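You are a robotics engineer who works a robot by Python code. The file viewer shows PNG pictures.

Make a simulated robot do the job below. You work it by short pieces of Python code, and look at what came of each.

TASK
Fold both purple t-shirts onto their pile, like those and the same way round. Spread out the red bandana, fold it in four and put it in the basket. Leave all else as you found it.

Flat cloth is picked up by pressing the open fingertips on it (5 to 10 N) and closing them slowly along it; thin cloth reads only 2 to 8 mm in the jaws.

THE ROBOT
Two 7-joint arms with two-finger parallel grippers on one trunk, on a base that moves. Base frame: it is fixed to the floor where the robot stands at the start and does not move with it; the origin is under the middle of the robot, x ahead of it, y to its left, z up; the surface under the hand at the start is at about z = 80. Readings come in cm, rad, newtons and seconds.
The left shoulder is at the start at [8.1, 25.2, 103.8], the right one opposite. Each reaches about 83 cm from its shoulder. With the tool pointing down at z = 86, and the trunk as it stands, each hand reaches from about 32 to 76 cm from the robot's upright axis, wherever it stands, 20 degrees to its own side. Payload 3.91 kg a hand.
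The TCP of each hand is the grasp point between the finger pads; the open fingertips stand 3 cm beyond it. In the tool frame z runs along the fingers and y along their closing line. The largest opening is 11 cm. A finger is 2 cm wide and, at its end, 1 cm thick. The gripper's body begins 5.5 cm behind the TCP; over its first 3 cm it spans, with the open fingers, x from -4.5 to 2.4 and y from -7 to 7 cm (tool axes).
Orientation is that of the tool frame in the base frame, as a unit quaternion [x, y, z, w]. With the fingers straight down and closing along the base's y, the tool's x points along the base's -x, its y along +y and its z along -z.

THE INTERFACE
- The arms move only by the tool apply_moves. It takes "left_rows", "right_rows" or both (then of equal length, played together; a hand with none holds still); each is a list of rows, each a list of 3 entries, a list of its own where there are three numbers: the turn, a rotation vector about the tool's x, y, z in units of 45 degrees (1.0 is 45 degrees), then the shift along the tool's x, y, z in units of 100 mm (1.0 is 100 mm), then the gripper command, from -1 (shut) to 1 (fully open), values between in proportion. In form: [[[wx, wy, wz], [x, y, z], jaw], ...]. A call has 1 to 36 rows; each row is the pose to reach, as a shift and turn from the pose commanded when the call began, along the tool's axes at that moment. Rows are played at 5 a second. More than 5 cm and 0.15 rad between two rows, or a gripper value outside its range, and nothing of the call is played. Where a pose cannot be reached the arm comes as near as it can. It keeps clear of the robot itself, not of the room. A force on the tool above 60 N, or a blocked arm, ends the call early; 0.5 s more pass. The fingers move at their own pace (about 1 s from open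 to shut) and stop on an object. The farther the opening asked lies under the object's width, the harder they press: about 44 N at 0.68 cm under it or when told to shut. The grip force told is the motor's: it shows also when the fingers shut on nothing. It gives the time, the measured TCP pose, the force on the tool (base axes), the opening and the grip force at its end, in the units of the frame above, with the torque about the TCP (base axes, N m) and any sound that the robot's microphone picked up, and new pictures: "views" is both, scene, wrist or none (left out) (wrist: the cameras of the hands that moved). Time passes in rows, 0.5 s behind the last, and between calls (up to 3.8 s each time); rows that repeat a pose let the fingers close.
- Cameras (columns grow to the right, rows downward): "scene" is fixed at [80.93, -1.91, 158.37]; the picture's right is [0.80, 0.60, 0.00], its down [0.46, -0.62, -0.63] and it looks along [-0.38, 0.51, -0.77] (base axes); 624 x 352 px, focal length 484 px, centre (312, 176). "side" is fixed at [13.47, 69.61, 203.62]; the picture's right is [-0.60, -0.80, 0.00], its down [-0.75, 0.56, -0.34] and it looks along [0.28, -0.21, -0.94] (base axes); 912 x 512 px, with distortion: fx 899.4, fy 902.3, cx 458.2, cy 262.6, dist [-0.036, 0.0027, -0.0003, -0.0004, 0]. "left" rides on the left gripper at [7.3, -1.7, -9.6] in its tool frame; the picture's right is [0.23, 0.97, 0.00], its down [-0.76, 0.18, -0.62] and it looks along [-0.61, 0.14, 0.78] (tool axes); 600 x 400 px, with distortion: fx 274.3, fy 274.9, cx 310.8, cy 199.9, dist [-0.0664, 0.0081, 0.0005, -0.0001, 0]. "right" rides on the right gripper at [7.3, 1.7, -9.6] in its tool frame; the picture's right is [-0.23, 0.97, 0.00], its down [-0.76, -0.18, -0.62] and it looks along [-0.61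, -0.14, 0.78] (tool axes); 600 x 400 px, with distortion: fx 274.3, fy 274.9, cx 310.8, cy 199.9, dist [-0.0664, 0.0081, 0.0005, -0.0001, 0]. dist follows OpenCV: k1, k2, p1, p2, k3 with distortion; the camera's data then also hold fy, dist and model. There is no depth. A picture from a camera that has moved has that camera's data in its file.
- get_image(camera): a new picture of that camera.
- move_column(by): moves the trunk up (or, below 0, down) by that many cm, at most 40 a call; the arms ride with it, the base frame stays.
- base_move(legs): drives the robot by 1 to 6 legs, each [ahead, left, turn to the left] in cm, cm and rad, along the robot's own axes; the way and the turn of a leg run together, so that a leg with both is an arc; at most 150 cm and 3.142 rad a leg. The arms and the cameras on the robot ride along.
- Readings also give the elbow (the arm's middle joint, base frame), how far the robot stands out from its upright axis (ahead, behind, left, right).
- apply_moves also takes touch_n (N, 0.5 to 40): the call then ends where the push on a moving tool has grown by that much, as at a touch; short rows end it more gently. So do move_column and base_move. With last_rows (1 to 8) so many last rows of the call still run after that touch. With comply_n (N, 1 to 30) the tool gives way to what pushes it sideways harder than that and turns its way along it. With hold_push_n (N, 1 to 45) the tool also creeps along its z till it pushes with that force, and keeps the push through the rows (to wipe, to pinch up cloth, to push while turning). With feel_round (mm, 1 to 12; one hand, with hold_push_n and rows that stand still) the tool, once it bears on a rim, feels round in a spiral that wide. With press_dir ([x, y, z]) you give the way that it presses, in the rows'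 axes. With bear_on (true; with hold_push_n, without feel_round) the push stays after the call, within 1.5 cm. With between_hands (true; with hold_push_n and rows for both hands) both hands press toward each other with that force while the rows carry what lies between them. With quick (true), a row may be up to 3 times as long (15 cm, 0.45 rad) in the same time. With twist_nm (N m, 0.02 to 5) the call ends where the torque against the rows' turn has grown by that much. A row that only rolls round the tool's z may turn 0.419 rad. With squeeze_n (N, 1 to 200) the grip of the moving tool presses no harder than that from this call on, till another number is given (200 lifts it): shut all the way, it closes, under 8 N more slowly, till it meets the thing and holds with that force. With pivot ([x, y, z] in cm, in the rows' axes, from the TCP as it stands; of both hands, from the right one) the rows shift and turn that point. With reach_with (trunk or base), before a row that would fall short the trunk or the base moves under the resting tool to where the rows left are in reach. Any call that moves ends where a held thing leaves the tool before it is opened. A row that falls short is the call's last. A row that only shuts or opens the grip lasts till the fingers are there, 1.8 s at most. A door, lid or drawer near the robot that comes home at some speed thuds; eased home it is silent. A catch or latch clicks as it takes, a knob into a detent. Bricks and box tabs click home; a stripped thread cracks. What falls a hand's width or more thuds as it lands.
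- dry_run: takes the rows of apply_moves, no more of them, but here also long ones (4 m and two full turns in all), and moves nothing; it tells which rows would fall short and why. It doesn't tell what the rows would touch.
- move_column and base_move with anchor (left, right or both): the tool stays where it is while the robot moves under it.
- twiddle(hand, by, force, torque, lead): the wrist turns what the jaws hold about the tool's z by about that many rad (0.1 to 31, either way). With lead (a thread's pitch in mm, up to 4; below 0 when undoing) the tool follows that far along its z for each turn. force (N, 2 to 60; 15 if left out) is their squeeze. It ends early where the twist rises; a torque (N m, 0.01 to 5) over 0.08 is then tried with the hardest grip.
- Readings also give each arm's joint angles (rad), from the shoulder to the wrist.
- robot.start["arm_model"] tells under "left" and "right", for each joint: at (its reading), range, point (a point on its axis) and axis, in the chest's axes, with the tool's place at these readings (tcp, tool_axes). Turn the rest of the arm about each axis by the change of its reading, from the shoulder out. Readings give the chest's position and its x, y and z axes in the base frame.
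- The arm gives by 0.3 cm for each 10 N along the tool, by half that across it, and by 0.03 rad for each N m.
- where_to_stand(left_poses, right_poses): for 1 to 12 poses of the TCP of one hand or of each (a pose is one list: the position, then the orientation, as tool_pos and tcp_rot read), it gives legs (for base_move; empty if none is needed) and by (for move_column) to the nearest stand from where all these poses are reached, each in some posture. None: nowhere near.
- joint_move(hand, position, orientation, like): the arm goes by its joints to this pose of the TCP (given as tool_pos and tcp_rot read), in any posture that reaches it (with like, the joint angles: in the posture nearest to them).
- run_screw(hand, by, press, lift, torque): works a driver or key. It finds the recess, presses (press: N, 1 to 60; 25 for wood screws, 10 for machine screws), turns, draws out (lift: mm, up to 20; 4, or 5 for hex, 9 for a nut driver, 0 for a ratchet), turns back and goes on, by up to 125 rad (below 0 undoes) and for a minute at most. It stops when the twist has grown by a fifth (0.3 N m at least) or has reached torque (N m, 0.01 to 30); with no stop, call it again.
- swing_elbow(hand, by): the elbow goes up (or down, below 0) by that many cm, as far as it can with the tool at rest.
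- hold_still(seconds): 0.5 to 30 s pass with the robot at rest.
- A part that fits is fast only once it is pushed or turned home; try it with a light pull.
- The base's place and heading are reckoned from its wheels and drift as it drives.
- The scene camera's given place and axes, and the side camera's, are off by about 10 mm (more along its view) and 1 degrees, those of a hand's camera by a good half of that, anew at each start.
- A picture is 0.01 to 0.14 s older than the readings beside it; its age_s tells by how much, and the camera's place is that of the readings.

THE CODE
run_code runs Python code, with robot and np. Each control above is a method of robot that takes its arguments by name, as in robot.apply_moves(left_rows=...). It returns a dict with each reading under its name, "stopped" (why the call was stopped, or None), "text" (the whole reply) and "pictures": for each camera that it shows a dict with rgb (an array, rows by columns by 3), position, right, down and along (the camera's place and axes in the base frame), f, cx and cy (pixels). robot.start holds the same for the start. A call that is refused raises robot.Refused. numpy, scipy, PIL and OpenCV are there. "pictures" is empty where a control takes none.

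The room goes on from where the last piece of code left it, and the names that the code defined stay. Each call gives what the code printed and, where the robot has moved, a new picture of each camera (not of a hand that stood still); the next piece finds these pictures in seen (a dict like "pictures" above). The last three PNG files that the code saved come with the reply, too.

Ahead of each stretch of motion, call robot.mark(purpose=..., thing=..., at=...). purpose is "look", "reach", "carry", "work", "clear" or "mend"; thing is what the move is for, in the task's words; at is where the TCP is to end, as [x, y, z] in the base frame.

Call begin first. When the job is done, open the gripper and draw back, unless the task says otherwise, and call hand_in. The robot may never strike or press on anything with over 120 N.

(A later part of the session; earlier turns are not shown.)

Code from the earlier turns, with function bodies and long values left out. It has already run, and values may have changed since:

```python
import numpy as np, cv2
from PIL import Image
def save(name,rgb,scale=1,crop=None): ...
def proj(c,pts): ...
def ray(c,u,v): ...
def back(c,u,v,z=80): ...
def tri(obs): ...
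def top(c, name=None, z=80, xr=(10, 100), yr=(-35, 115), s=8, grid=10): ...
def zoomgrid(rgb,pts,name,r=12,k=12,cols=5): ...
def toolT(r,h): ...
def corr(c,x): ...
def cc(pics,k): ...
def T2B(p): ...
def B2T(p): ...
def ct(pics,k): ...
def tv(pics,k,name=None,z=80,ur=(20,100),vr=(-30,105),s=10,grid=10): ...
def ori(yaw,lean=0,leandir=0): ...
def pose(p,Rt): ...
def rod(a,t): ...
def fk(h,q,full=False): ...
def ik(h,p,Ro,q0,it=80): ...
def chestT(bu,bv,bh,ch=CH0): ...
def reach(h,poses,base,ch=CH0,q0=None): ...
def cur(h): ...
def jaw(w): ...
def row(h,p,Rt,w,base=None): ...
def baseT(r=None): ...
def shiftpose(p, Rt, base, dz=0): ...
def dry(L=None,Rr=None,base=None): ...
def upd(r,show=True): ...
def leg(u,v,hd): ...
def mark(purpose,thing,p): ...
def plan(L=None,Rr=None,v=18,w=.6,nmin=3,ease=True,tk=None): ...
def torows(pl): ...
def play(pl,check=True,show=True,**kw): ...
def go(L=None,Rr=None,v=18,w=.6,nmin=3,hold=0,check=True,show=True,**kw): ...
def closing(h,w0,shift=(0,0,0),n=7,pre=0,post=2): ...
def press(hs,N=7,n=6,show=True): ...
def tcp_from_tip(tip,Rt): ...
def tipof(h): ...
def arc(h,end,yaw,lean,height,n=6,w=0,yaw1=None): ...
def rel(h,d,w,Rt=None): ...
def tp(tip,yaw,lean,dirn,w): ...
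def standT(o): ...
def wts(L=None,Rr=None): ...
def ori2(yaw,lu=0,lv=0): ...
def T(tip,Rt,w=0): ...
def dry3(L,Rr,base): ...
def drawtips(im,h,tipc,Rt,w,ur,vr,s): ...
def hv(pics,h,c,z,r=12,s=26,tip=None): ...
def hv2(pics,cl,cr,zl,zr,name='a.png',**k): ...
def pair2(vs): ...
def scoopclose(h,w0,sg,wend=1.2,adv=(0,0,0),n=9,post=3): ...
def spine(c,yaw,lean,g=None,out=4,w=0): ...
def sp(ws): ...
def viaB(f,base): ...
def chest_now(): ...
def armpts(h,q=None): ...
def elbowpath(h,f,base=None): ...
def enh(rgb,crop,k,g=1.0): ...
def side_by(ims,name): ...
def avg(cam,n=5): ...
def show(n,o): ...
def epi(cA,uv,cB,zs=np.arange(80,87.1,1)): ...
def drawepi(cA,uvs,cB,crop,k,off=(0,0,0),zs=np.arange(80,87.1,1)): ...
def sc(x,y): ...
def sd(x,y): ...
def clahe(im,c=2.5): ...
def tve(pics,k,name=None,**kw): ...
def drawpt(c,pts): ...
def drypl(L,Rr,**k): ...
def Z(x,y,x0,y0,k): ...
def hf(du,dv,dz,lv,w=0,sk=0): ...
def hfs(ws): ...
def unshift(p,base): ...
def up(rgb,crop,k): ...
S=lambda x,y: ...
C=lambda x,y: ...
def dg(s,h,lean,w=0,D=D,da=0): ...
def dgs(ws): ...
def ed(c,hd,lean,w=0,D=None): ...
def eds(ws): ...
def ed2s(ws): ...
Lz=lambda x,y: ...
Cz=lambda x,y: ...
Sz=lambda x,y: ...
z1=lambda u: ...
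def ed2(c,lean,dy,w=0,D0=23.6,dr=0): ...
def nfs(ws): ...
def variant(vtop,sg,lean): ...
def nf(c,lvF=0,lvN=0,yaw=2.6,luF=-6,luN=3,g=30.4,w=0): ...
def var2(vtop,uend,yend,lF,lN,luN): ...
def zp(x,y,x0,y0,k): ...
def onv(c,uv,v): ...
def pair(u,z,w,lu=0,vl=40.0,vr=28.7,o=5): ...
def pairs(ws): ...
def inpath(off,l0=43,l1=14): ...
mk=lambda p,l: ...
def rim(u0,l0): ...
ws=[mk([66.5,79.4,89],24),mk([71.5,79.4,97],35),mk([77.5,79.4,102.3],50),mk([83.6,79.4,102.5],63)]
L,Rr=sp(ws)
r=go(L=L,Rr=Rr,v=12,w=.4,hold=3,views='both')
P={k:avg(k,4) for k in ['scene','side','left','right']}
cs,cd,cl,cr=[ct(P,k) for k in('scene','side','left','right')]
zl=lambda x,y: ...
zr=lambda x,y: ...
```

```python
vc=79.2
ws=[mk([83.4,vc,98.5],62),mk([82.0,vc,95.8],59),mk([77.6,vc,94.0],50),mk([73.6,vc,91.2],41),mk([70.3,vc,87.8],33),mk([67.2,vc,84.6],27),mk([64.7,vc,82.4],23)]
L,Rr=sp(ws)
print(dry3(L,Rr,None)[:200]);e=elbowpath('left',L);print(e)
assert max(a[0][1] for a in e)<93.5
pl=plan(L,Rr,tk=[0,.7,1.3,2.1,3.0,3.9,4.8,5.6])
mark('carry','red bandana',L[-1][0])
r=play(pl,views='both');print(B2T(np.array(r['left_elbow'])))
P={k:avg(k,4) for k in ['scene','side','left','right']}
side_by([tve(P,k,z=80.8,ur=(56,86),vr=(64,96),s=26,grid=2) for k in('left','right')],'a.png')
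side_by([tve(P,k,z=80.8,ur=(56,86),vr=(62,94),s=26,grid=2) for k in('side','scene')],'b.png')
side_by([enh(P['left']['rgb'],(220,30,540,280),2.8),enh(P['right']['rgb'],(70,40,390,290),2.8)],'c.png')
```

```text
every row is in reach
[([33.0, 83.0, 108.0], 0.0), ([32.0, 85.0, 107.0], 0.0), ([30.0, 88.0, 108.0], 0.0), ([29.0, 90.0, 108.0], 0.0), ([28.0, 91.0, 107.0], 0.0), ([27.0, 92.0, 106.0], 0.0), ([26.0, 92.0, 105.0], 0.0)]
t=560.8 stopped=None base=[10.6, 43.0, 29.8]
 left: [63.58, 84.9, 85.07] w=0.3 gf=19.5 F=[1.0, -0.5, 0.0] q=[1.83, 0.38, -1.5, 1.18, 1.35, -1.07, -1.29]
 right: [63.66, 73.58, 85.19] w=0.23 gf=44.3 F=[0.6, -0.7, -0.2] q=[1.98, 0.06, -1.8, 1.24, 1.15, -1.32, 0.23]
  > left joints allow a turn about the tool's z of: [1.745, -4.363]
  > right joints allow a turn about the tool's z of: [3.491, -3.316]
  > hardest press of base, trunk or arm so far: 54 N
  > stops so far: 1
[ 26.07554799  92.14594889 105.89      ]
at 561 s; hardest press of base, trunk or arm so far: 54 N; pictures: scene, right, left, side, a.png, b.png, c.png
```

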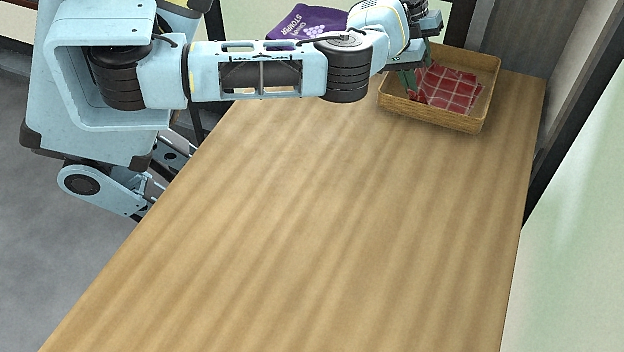

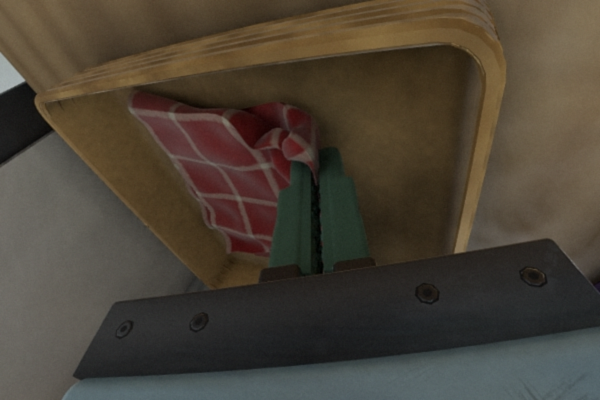

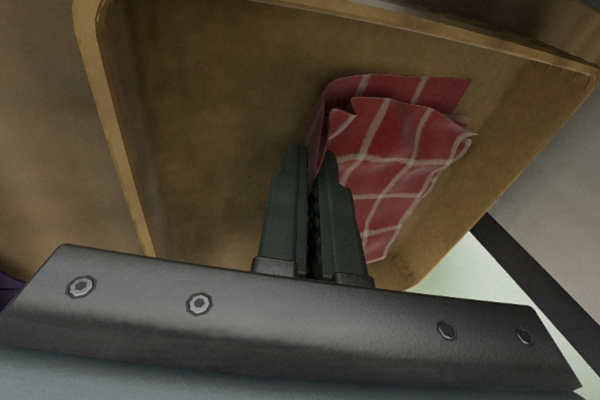

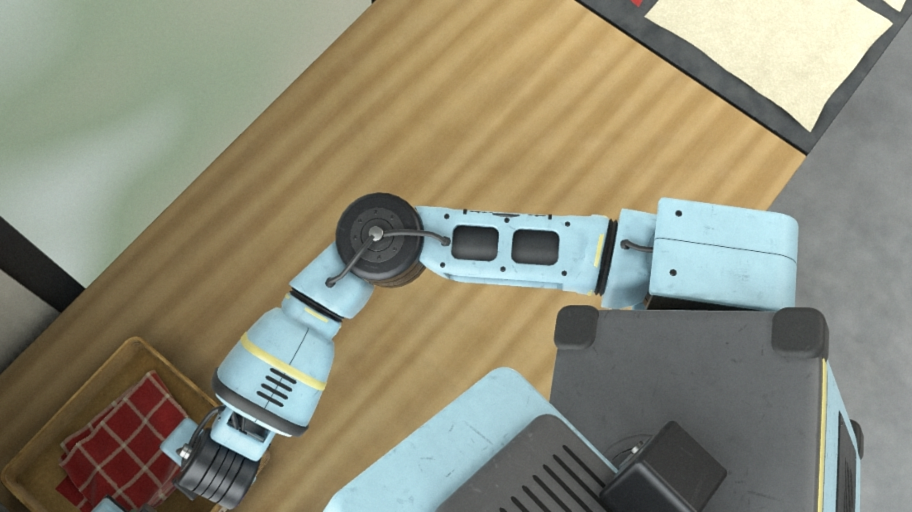

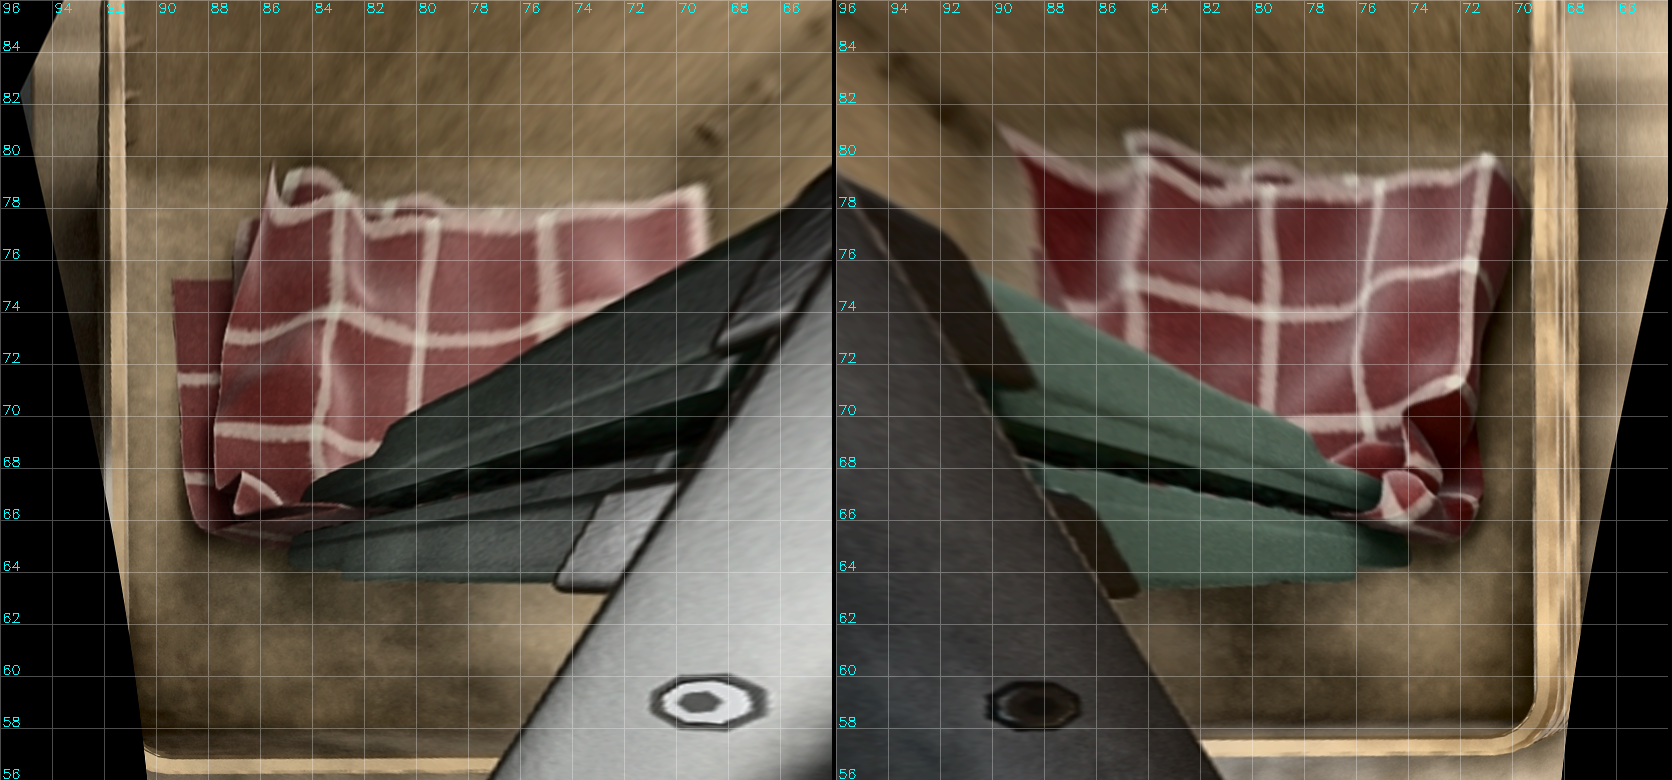

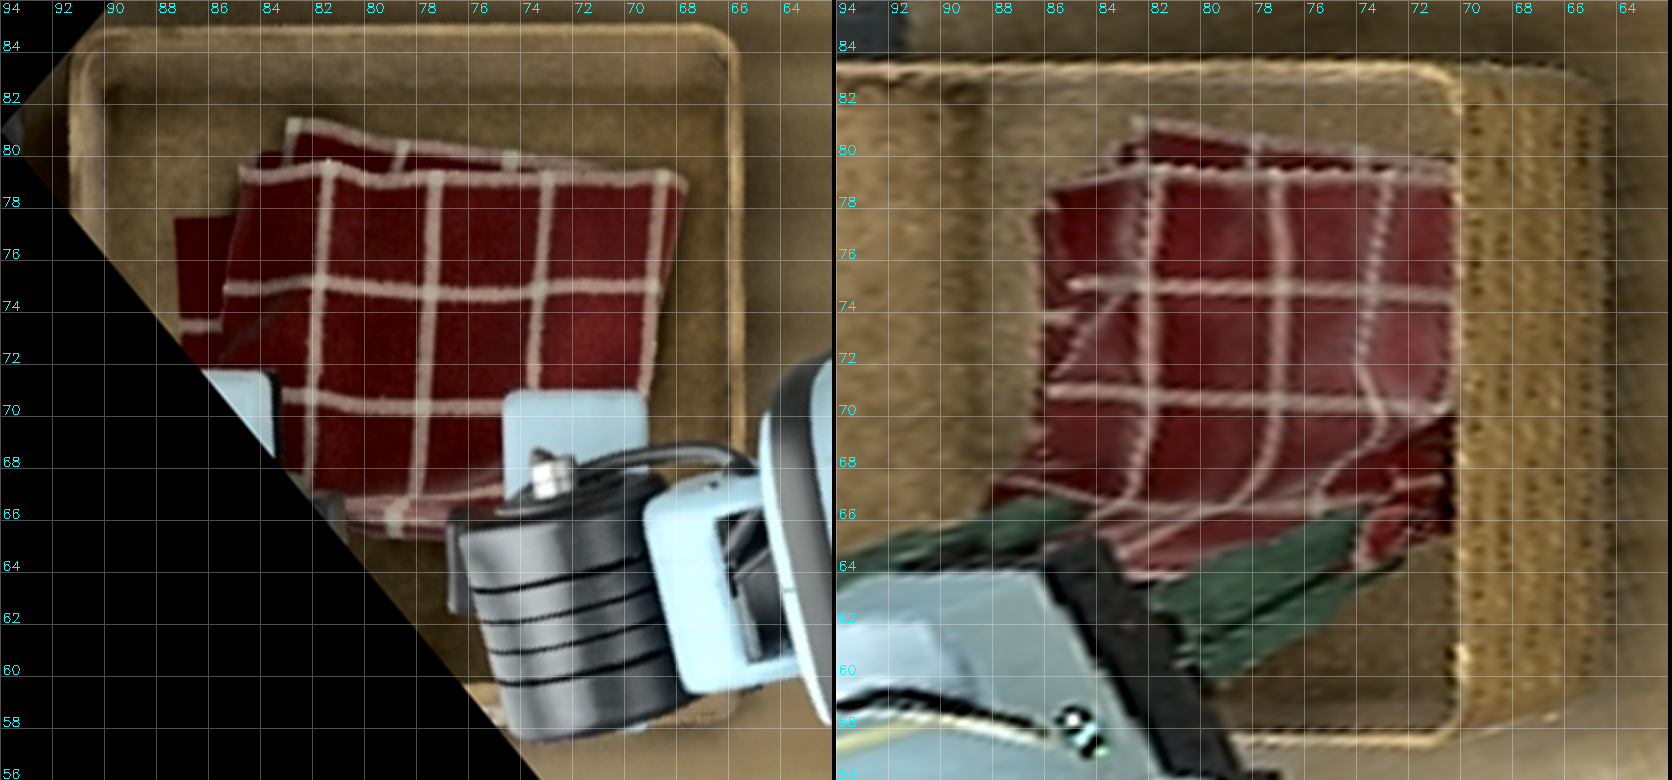

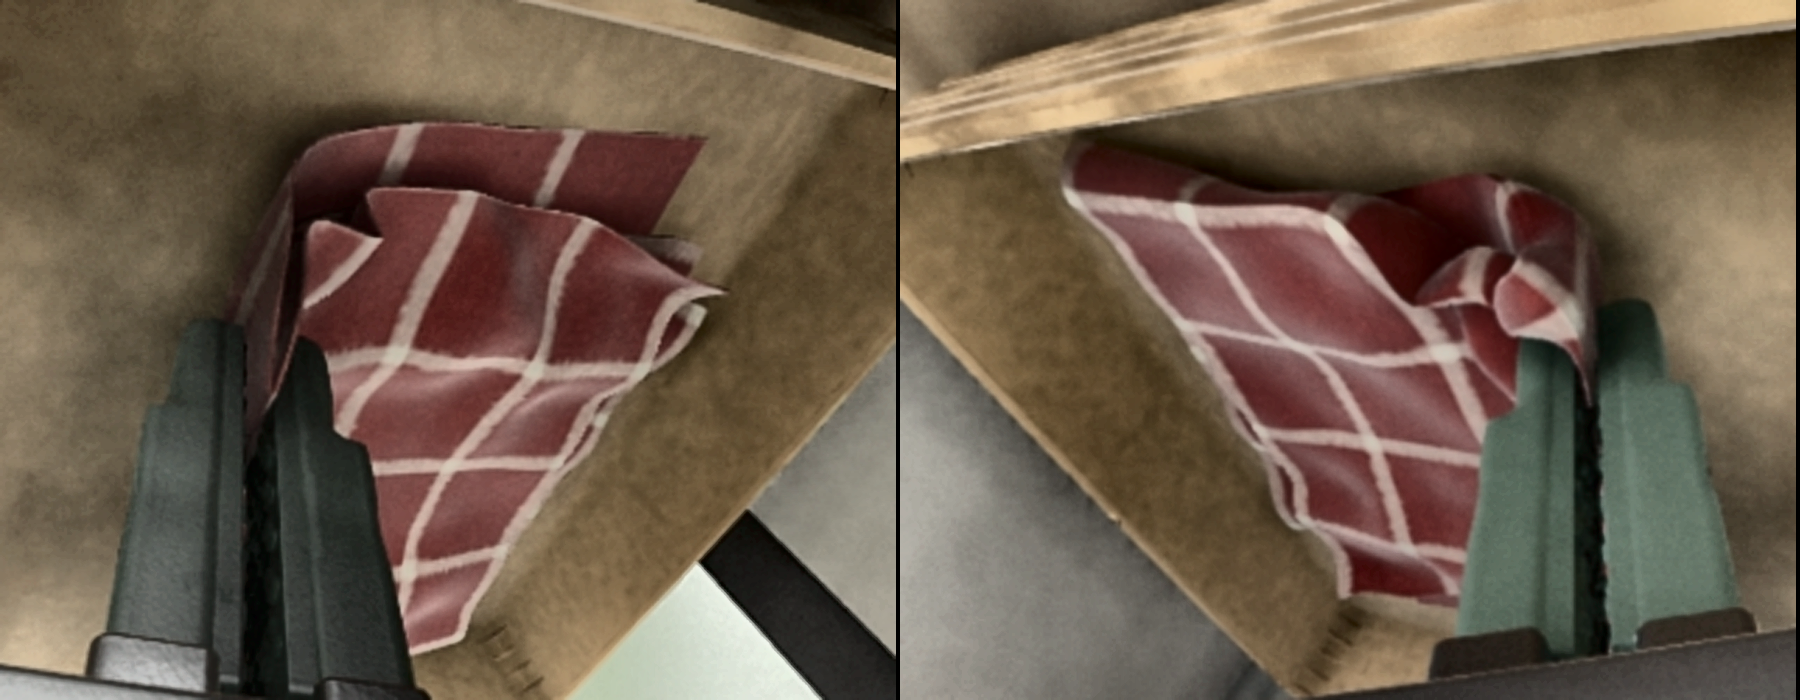

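```python
def mkw(p,l,w): d=mk(p,l);d['w']=w;return d
ws=[mkw([63.9,vc,82.4],21,0),mkw([63.6,vc,82.6],20,2.2),mkw([62.9,vc,83.6],18,2.4),mkw([62.0,vc,85.6],15,2.4),mkw([61.6,vc,88],12,2.6),mkw([64,vc,94],12,4)]
L,Rr=sp(ws)
print(dry3(L,Rr,None)[:200]);e=elbowpath('left',L);print(e)
assert max(a[0][1] for a in e)<93.6
pl=plan(L,Rr,tk=[0,.4,1.1,1.7,2.3,2.8,3.6])
mark('clear','red bandana',L[-1][0])
r=play(pl,views='both');print(B2T(np.array(r['left_elbow'])))
P={k:avg(k,4) for k in ['scene','side','left','right']}
side_by([tve(P,k,z=80.8,ur=(56,86),vr=(64,96),s=26,grid=2) for k in('left','right')],'a.png')
side_by([tve(P,k,z=80.8,ur=(56,86),vr=(62,94),s=26,grid=2) for k in('side','scene')],'b.png')
```

```text
every row is in reach
[([26.0, 92.0, 106.0], 0.0), ([26.0, 92.0, 106.0], 0.0), ([26.0, 93.0, 107.0], 0.0), ([26.0, 93.0, 108.0], 0.0), ([27.0, 92.0, 110.0], 0.0), ([29.0, 90.0, 113.0], 0.0)]
t=565.0 stopped=None base=[10.6, 43.0, 29.8]
 left: [63.32, 84.91, 96.77] w=3.89 gf=0.0 F=[0.5, -0.5, 0.0] q=[2.04, 0.28, -1.46, 1.02, 1.55, -1.44, -1.37]
 right: [63.36, 73.42, 97.0] w=3.99 gf=0.0 F=[0.0, -0.2, -0.9] q=[2.13, 0.1, -1.62, 1.19, 1.46, -1.48, 0.04]
  > left joints allow a turn about the tool's z of: [1.571, -4.363]
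  > right joints allow a turn about the tool's z of: [2.967, -2.967]
  > hardest press of base, trunk or arm so far: 54 N
  > stops so far: 1
[ 28.8832368   90.23666013 112.92      ]
at 565 s; hardest press of base, trunk or arm so far: 54 N; pictures: scene, right, left, side, a.png, b.png
```

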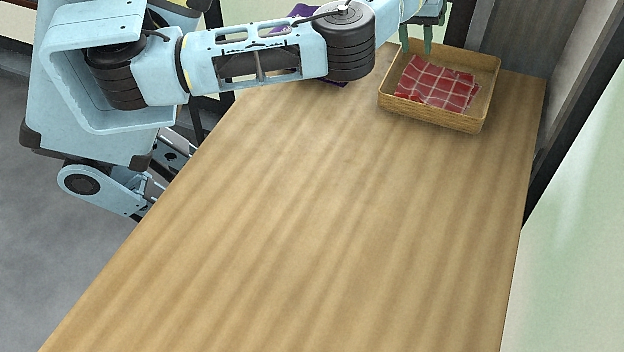

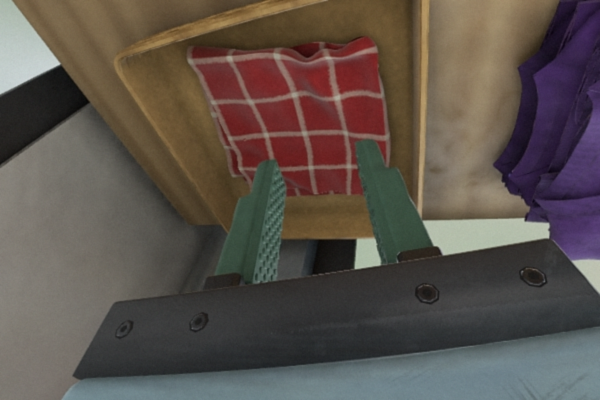

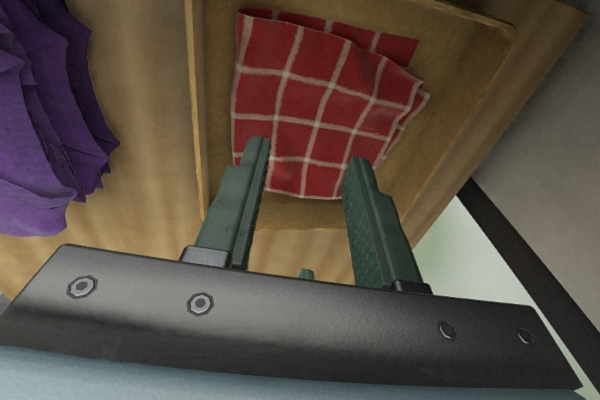

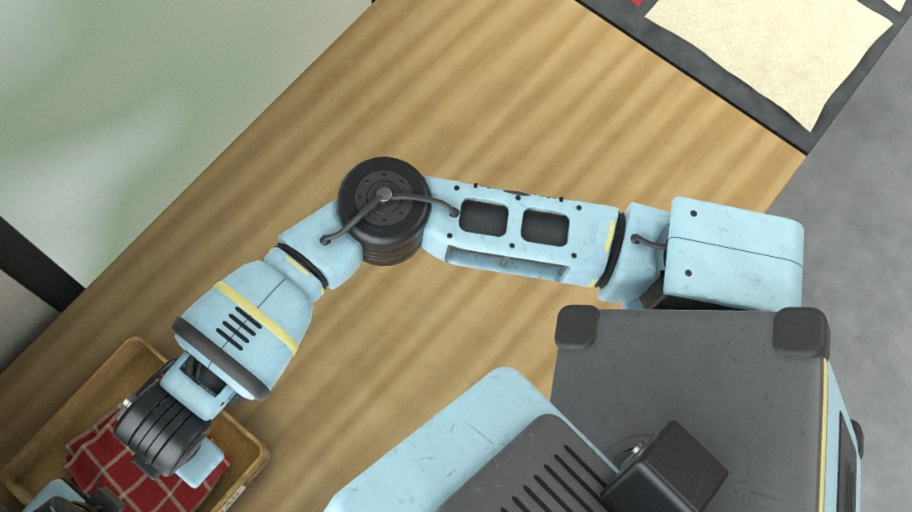

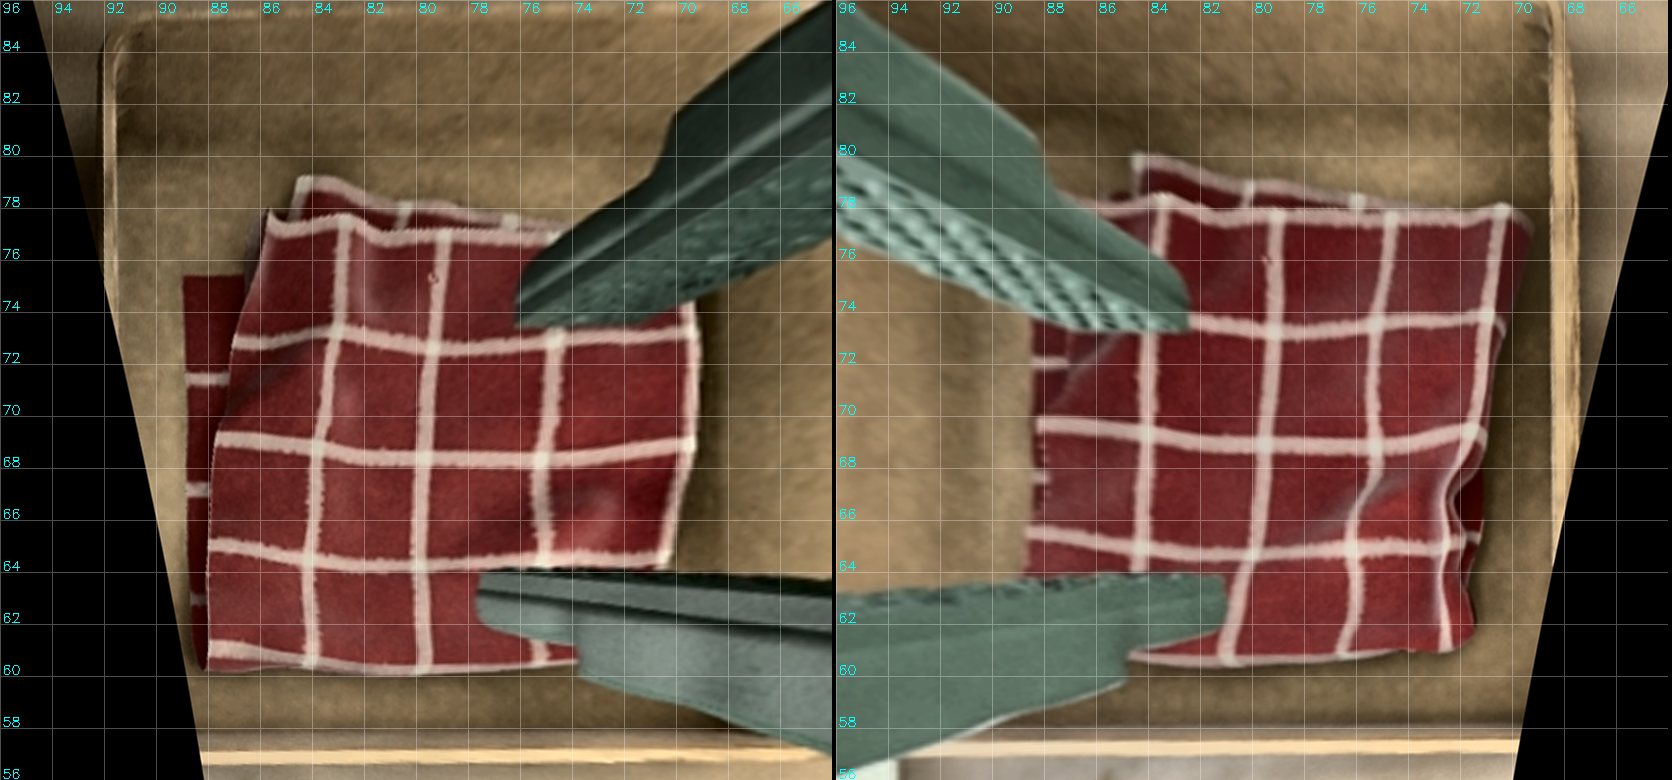

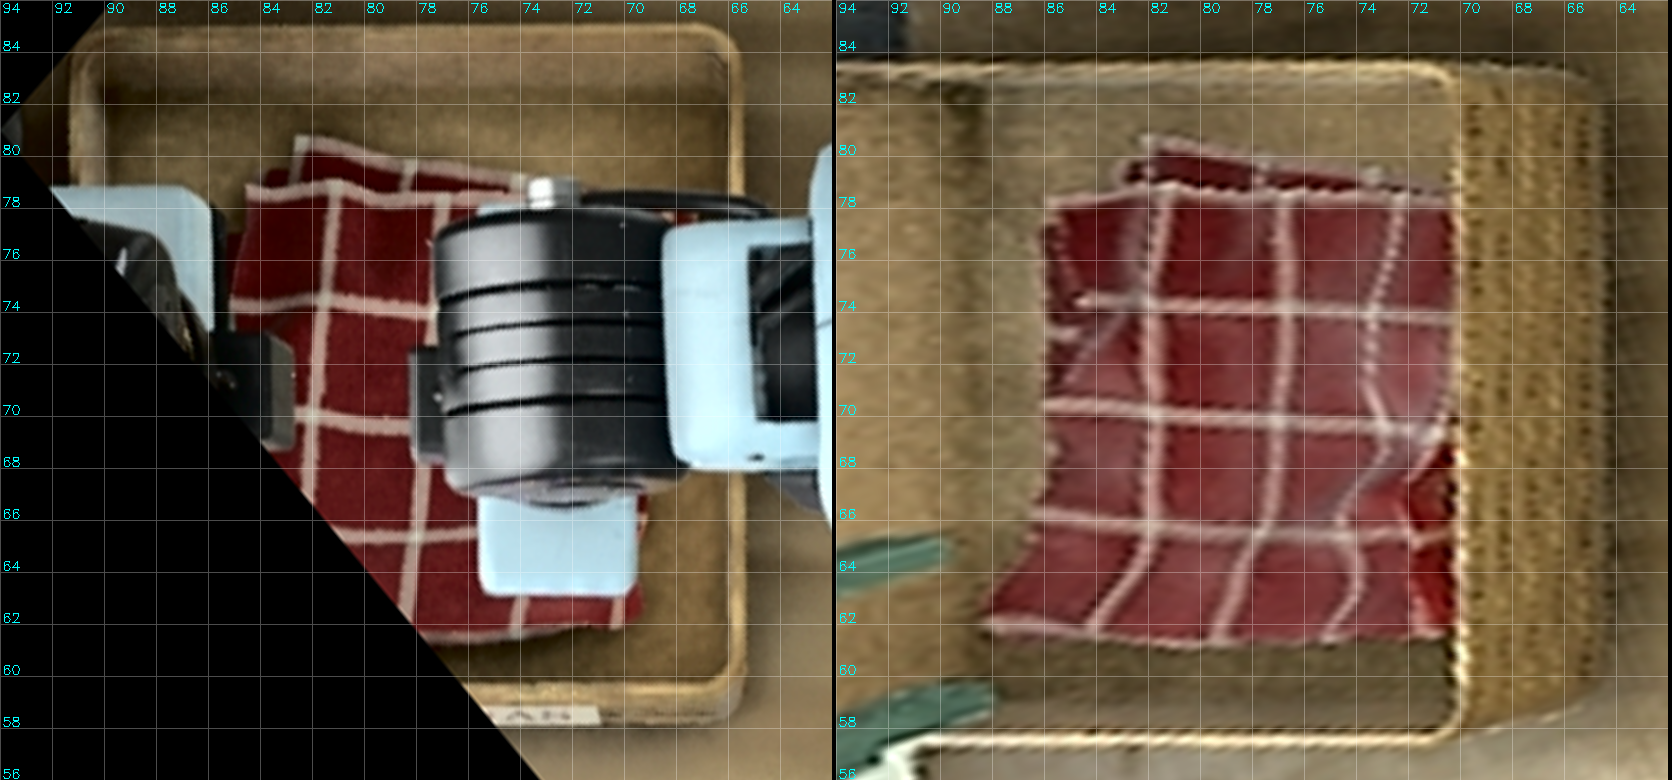

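```python
cs,cd,cl,cr=[ct(P,k) for k in('scene','side','left','right')]
side_by([enh(P['left']['rgb'],(200,0,450,220),4)],'a.png')
side_by([enh(P['right']['rgb'],(170,15,420,215),4.4)],'b.png')
def Lp(x,y): return proj(cl,[86-y/26,96-x/26,80.8])
def Rp(x,y): return proj(cr,[86-y/26,96-(x-836)/26,80.8])
for nm,a,b in [('spine x1',(312,665),None),('spine x2',(424,672),(1230,662)),('spine x3',(540,662),(1345,655)),('5,x1',(315,558),(1140,543)),('5,x2',(420,566),(1258,555)),('5,x3',(544,560),(1352,547)),('5,fold',(665,558),(1446,547)),('6,x1',(318,450),(1146,432)),('6,x2',(425,459),(1265,444)),('6,x3',(542,460),(1375,446)),('6,fold',(688,443),(1470,432)),('7,x1',(338,332),(1148,325)),('7,x2',(434,346),(1274,332)),('7,x3',(556,340),(1376,326)),('7,fold',(692,332),(1488,318)),('edge x1',(345,220),(1163,200)),('edge x2',(444,236),(1277,215)),('3rd corner',(302,180),(1138,158)),('5,left',(210,545),(1028,533)),('6,left',(217,437),(1038,424))]:
    if b is None: continue
    p,e=tri([(cl,*Lp(*a)),(cr,*Rp(*b))]);print(nm,p.round(1),np.round(e[0],2))
```

```text
spine x2 [60.3 80.2 81.8] 0.18
spine x3 [60.7 76.  81.8] 0.13
5,x1 [64.8 84.  81.2] 0.28
5,x2 [64.5 79.8 80.7] 0.21
5,x3 [64.5 75.7 81.7] 0.24
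5,fold [64.4 72.  82.5] 0.2
6,x1 [69.  83.8 81. ] 0.32
6,x2 [68.7 79.5 80.7] 0.27
6,x3 [68.5 75.2 80.9] 0.25
6,fold [68.5 71.2 82.5] 0.19
7,x1 [72.9 83.3 81.6] 0.12
7,x2 [73.  79.2 80.7] 0.24
7,x3 [72.9 75.  81.4] 0.23
7,fold [72.8 70.6 82.1] 0.23
edge x1 [77.5 82.9 81.3] 0.31
edge x2 [77.2 78.9 80.9] 0.33
3rd corner [79.6 84.3 80.7] 0.33
5,left [65.2 88.  81.4] 0.22
6,left [69.3 87.7 81.3] 0.23
at 565 s; hardest press of base, trunk or arm so far: 54 N; pictures: a.png, b.png
```

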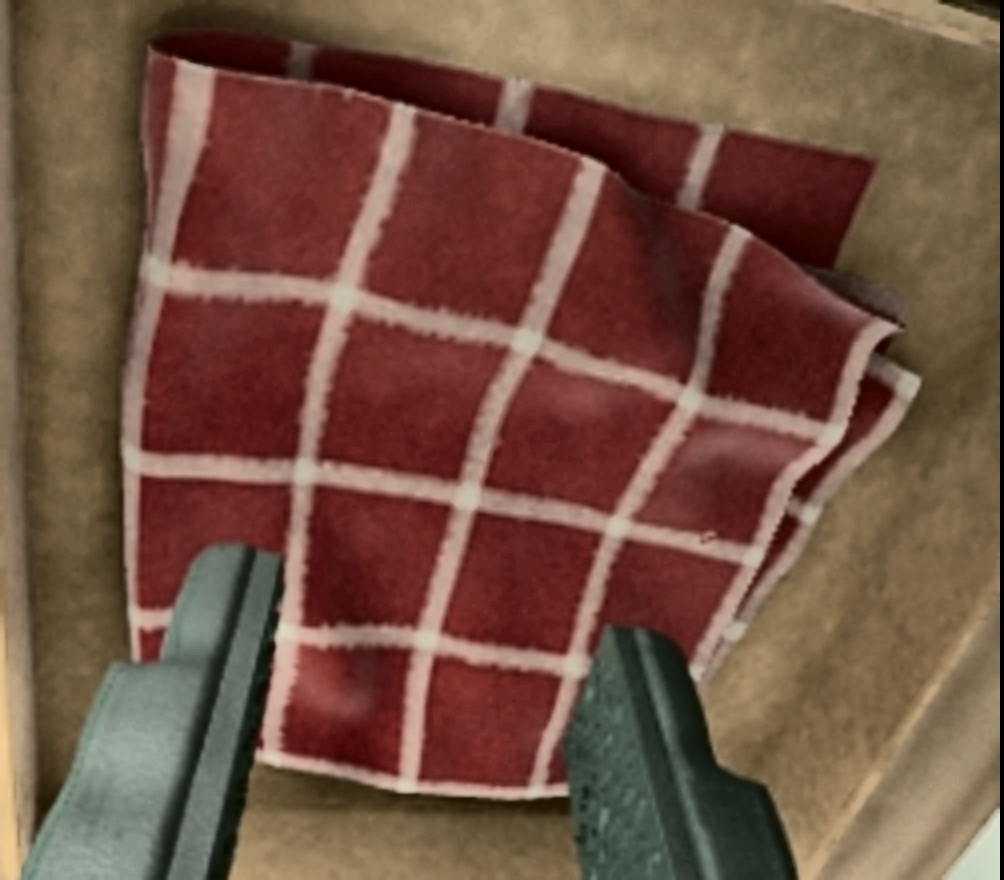

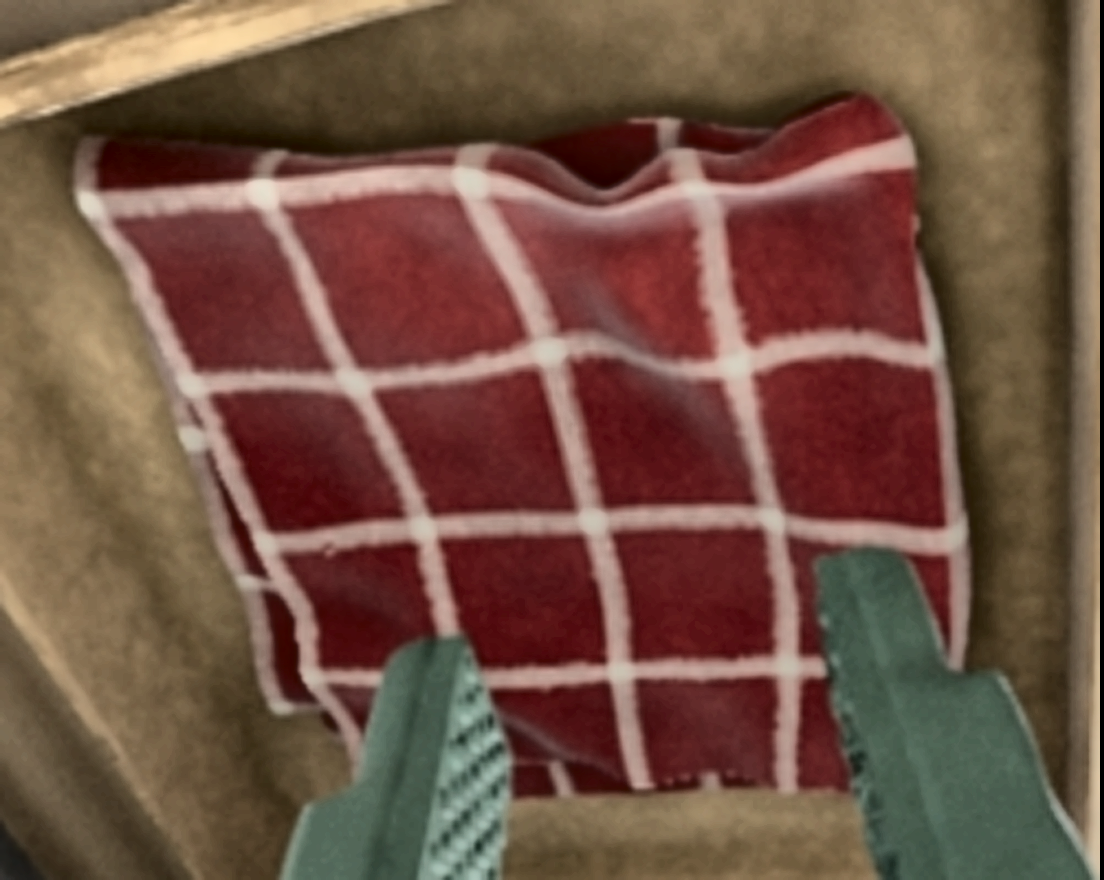

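```python
L=[T((65,82,100),ori2(-90,-14,3),11)];Rr=[T((63,62,100),ori2(90,-12,-5),11)]
print(elbowpath('left',L))
mark('clear','red bandana',L[-1][0])
r=go(L=L,Rr=Rr,v=14,show=False)
BE=(3,24,0)
mark('clear','red bandana',unshift(cur('left')[0],BE))
r=robot.base_move(legs=[leg(*BE)]);upd(r)
P={k:avg(k,5) for k in ['scene','side']}
side_by([up(P['scene']['rgb'],(250,0,520,145),5.5)],'a.png')
side_by([tv(P,'side',z=82,ur=(20,96),vr=(56,100),s=12,grid=10),tv(P,'scene',z=82,ur=(20,96),vr=(56,104),s=12,grid=10)],'b.png')
```

```text
[([30.0, 89.0, 116.0], 0.0)]
t=569.2 stopped=None base=[2.9, 23.8, 0.5]
 left: [69.17, 31.21, 102.96] w=10.99 gf=0.1 F=[0.2, -0.9, 0.3] q=[2.14, 0.24, -1.43, 1.04, 1.54, -1.5, -1.28]
 right: [57.48, 14.36, 102.94] w=10.99 gf=0.0 F=[-0.1, -0.8, -0.4] q=[2.25, 0.46, -1.57, 1.69, 1.54, -1.58, 0.18]
  > hardest press of base, trunk or arm so far: 54 N
  > stops so far: 1
at 569 s; hardest press of base, trunk or arm so far: 54 N; pictures: scene, right, left, side, a.png, b.png
```

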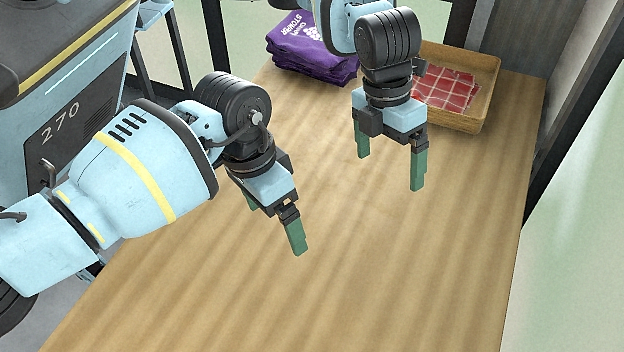

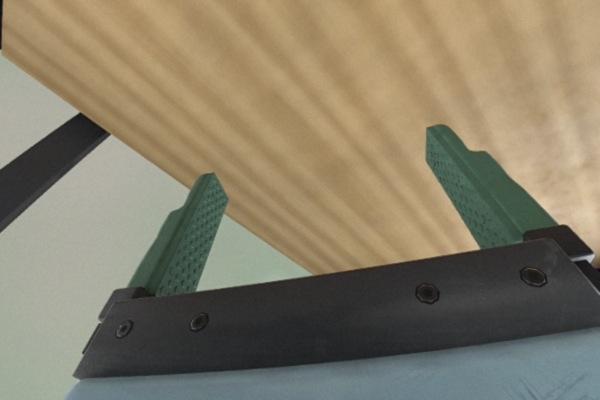

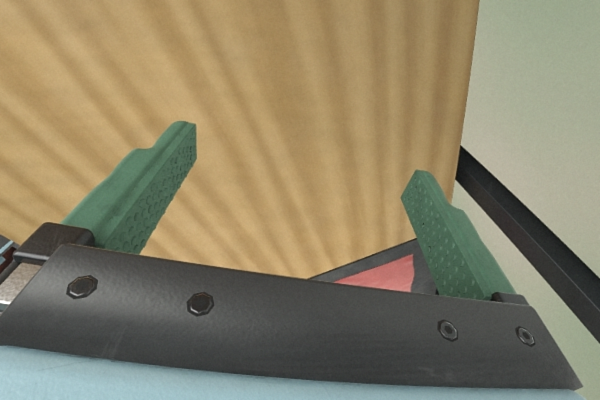

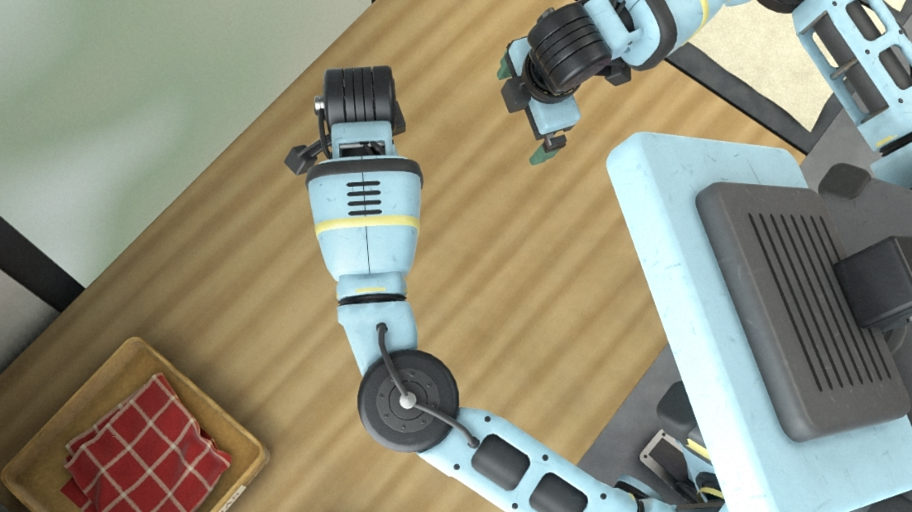

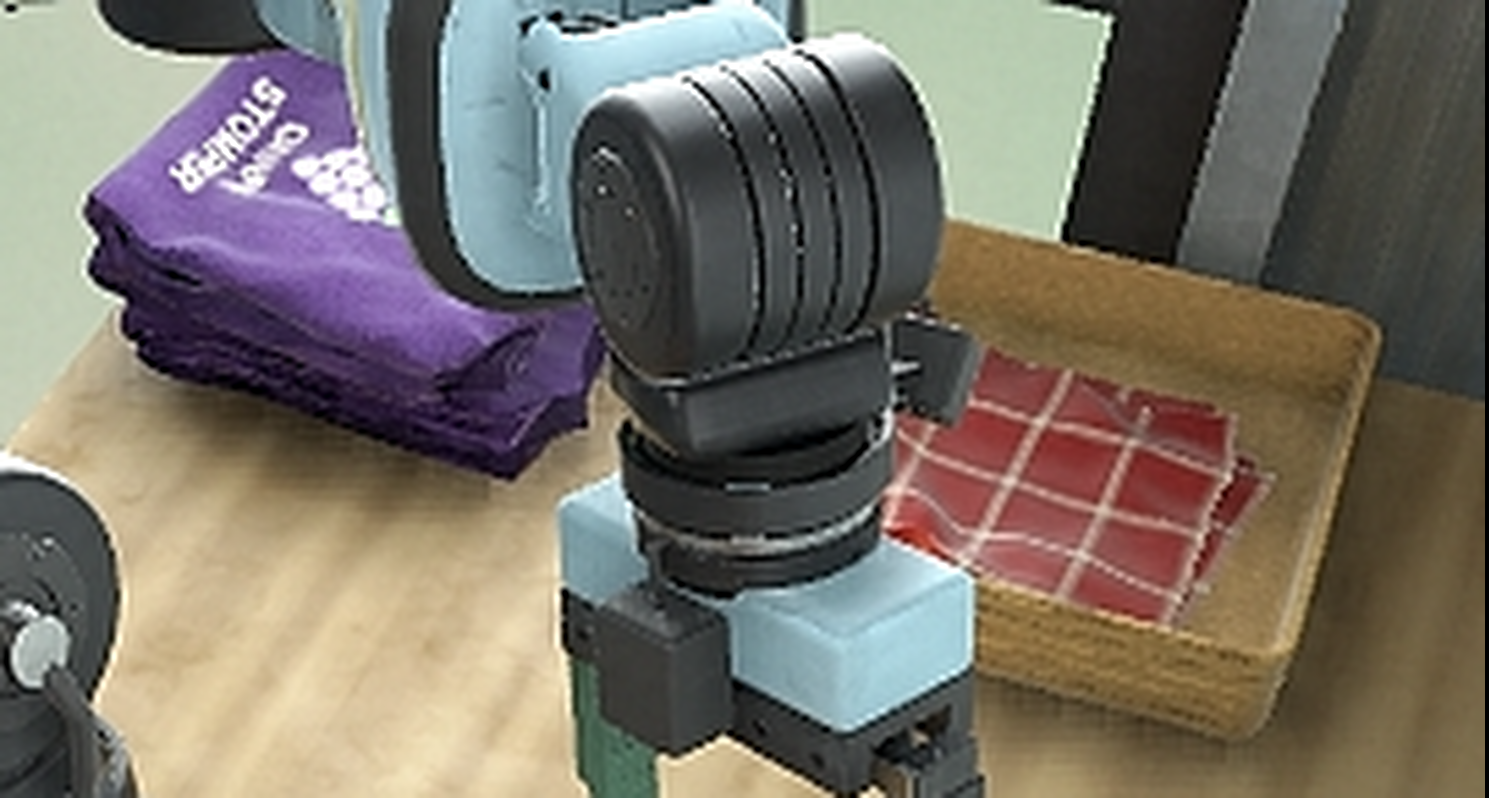

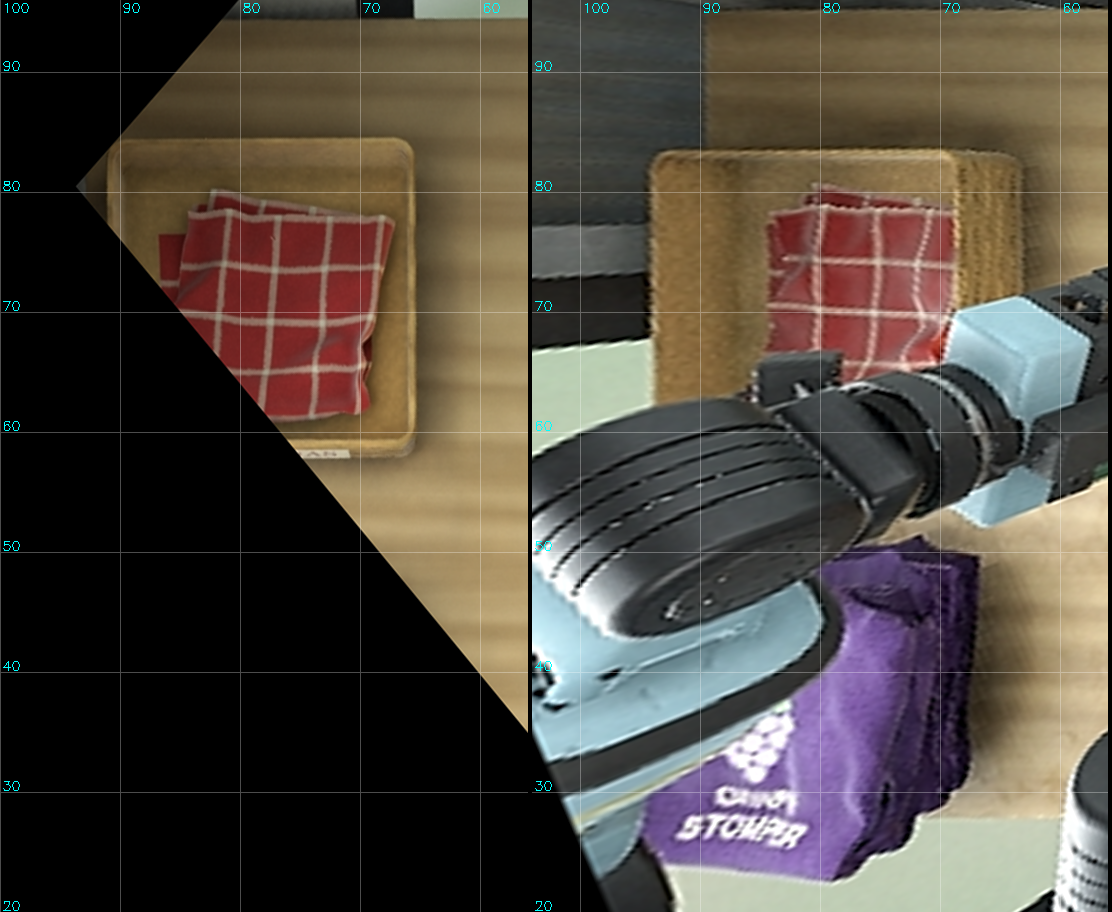

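```python
S=robot.start['pictures'];print(S.keys())
Image.fromarray(np.vstack([np.hstack([up(S['scene']['rgb'],(0,0,624,352),1.45),up(P['scene']['rgb'],(0,0,624,352),1.45)])])).save('a.png')
if 'side' in S: side_by([S['side']['rgb'],P['side']['rgb']],'b.png')
```

```text
dict_keys(['scene', 'right', 'left', 'side'])
at 569 s; hardest press of base, trunk or arm so far: 54 N; pictures: a.png, b.png
```

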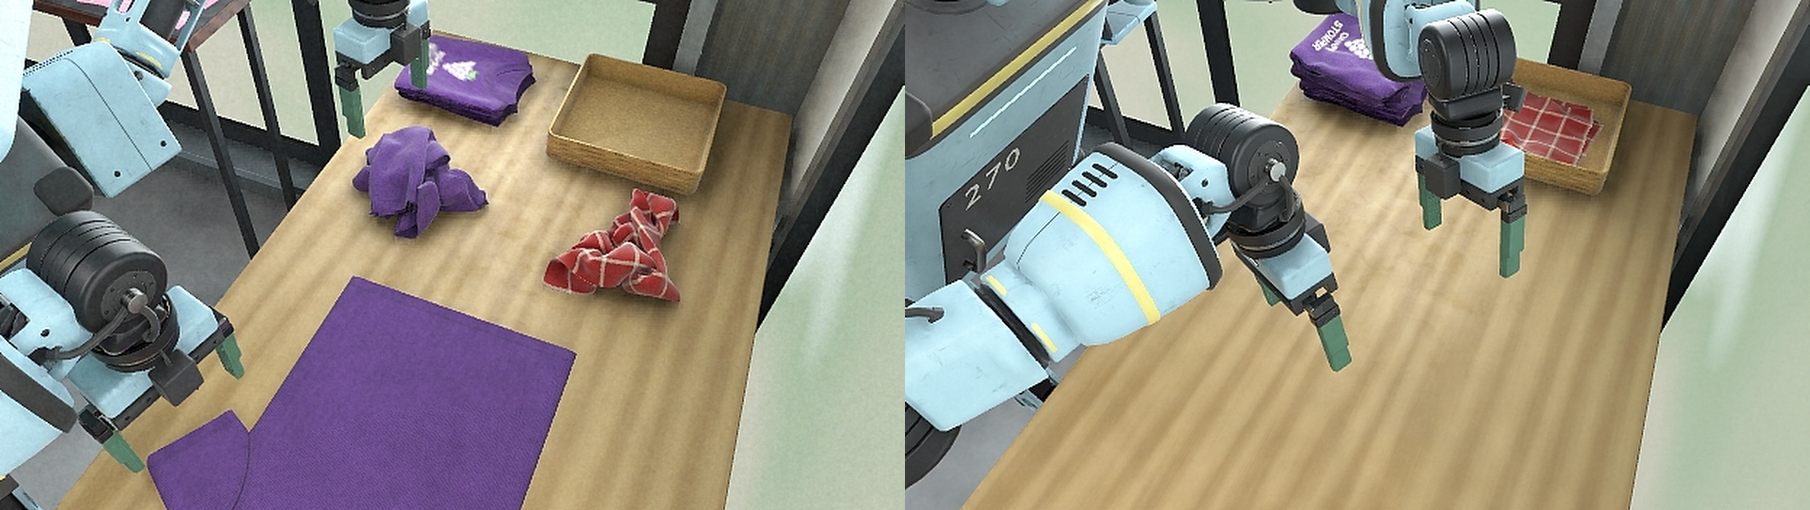

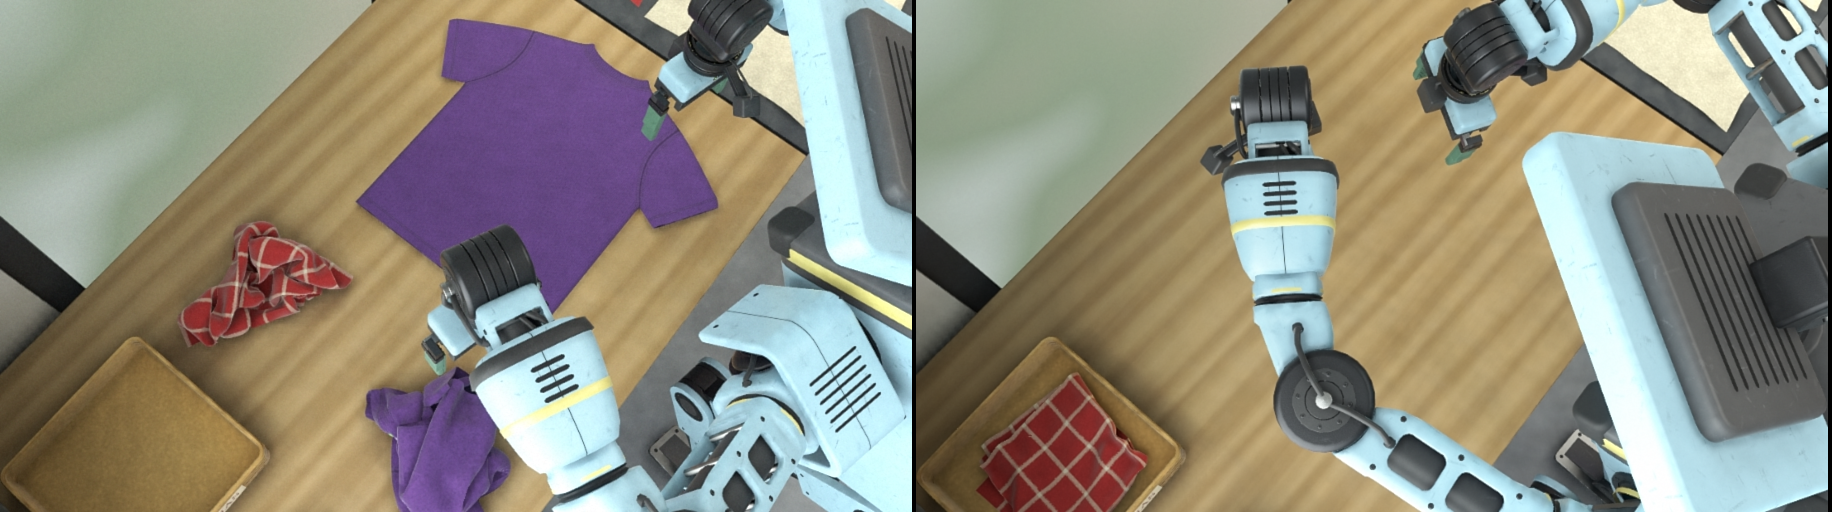

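Request:
hand_in()

```text
Handed in.
```

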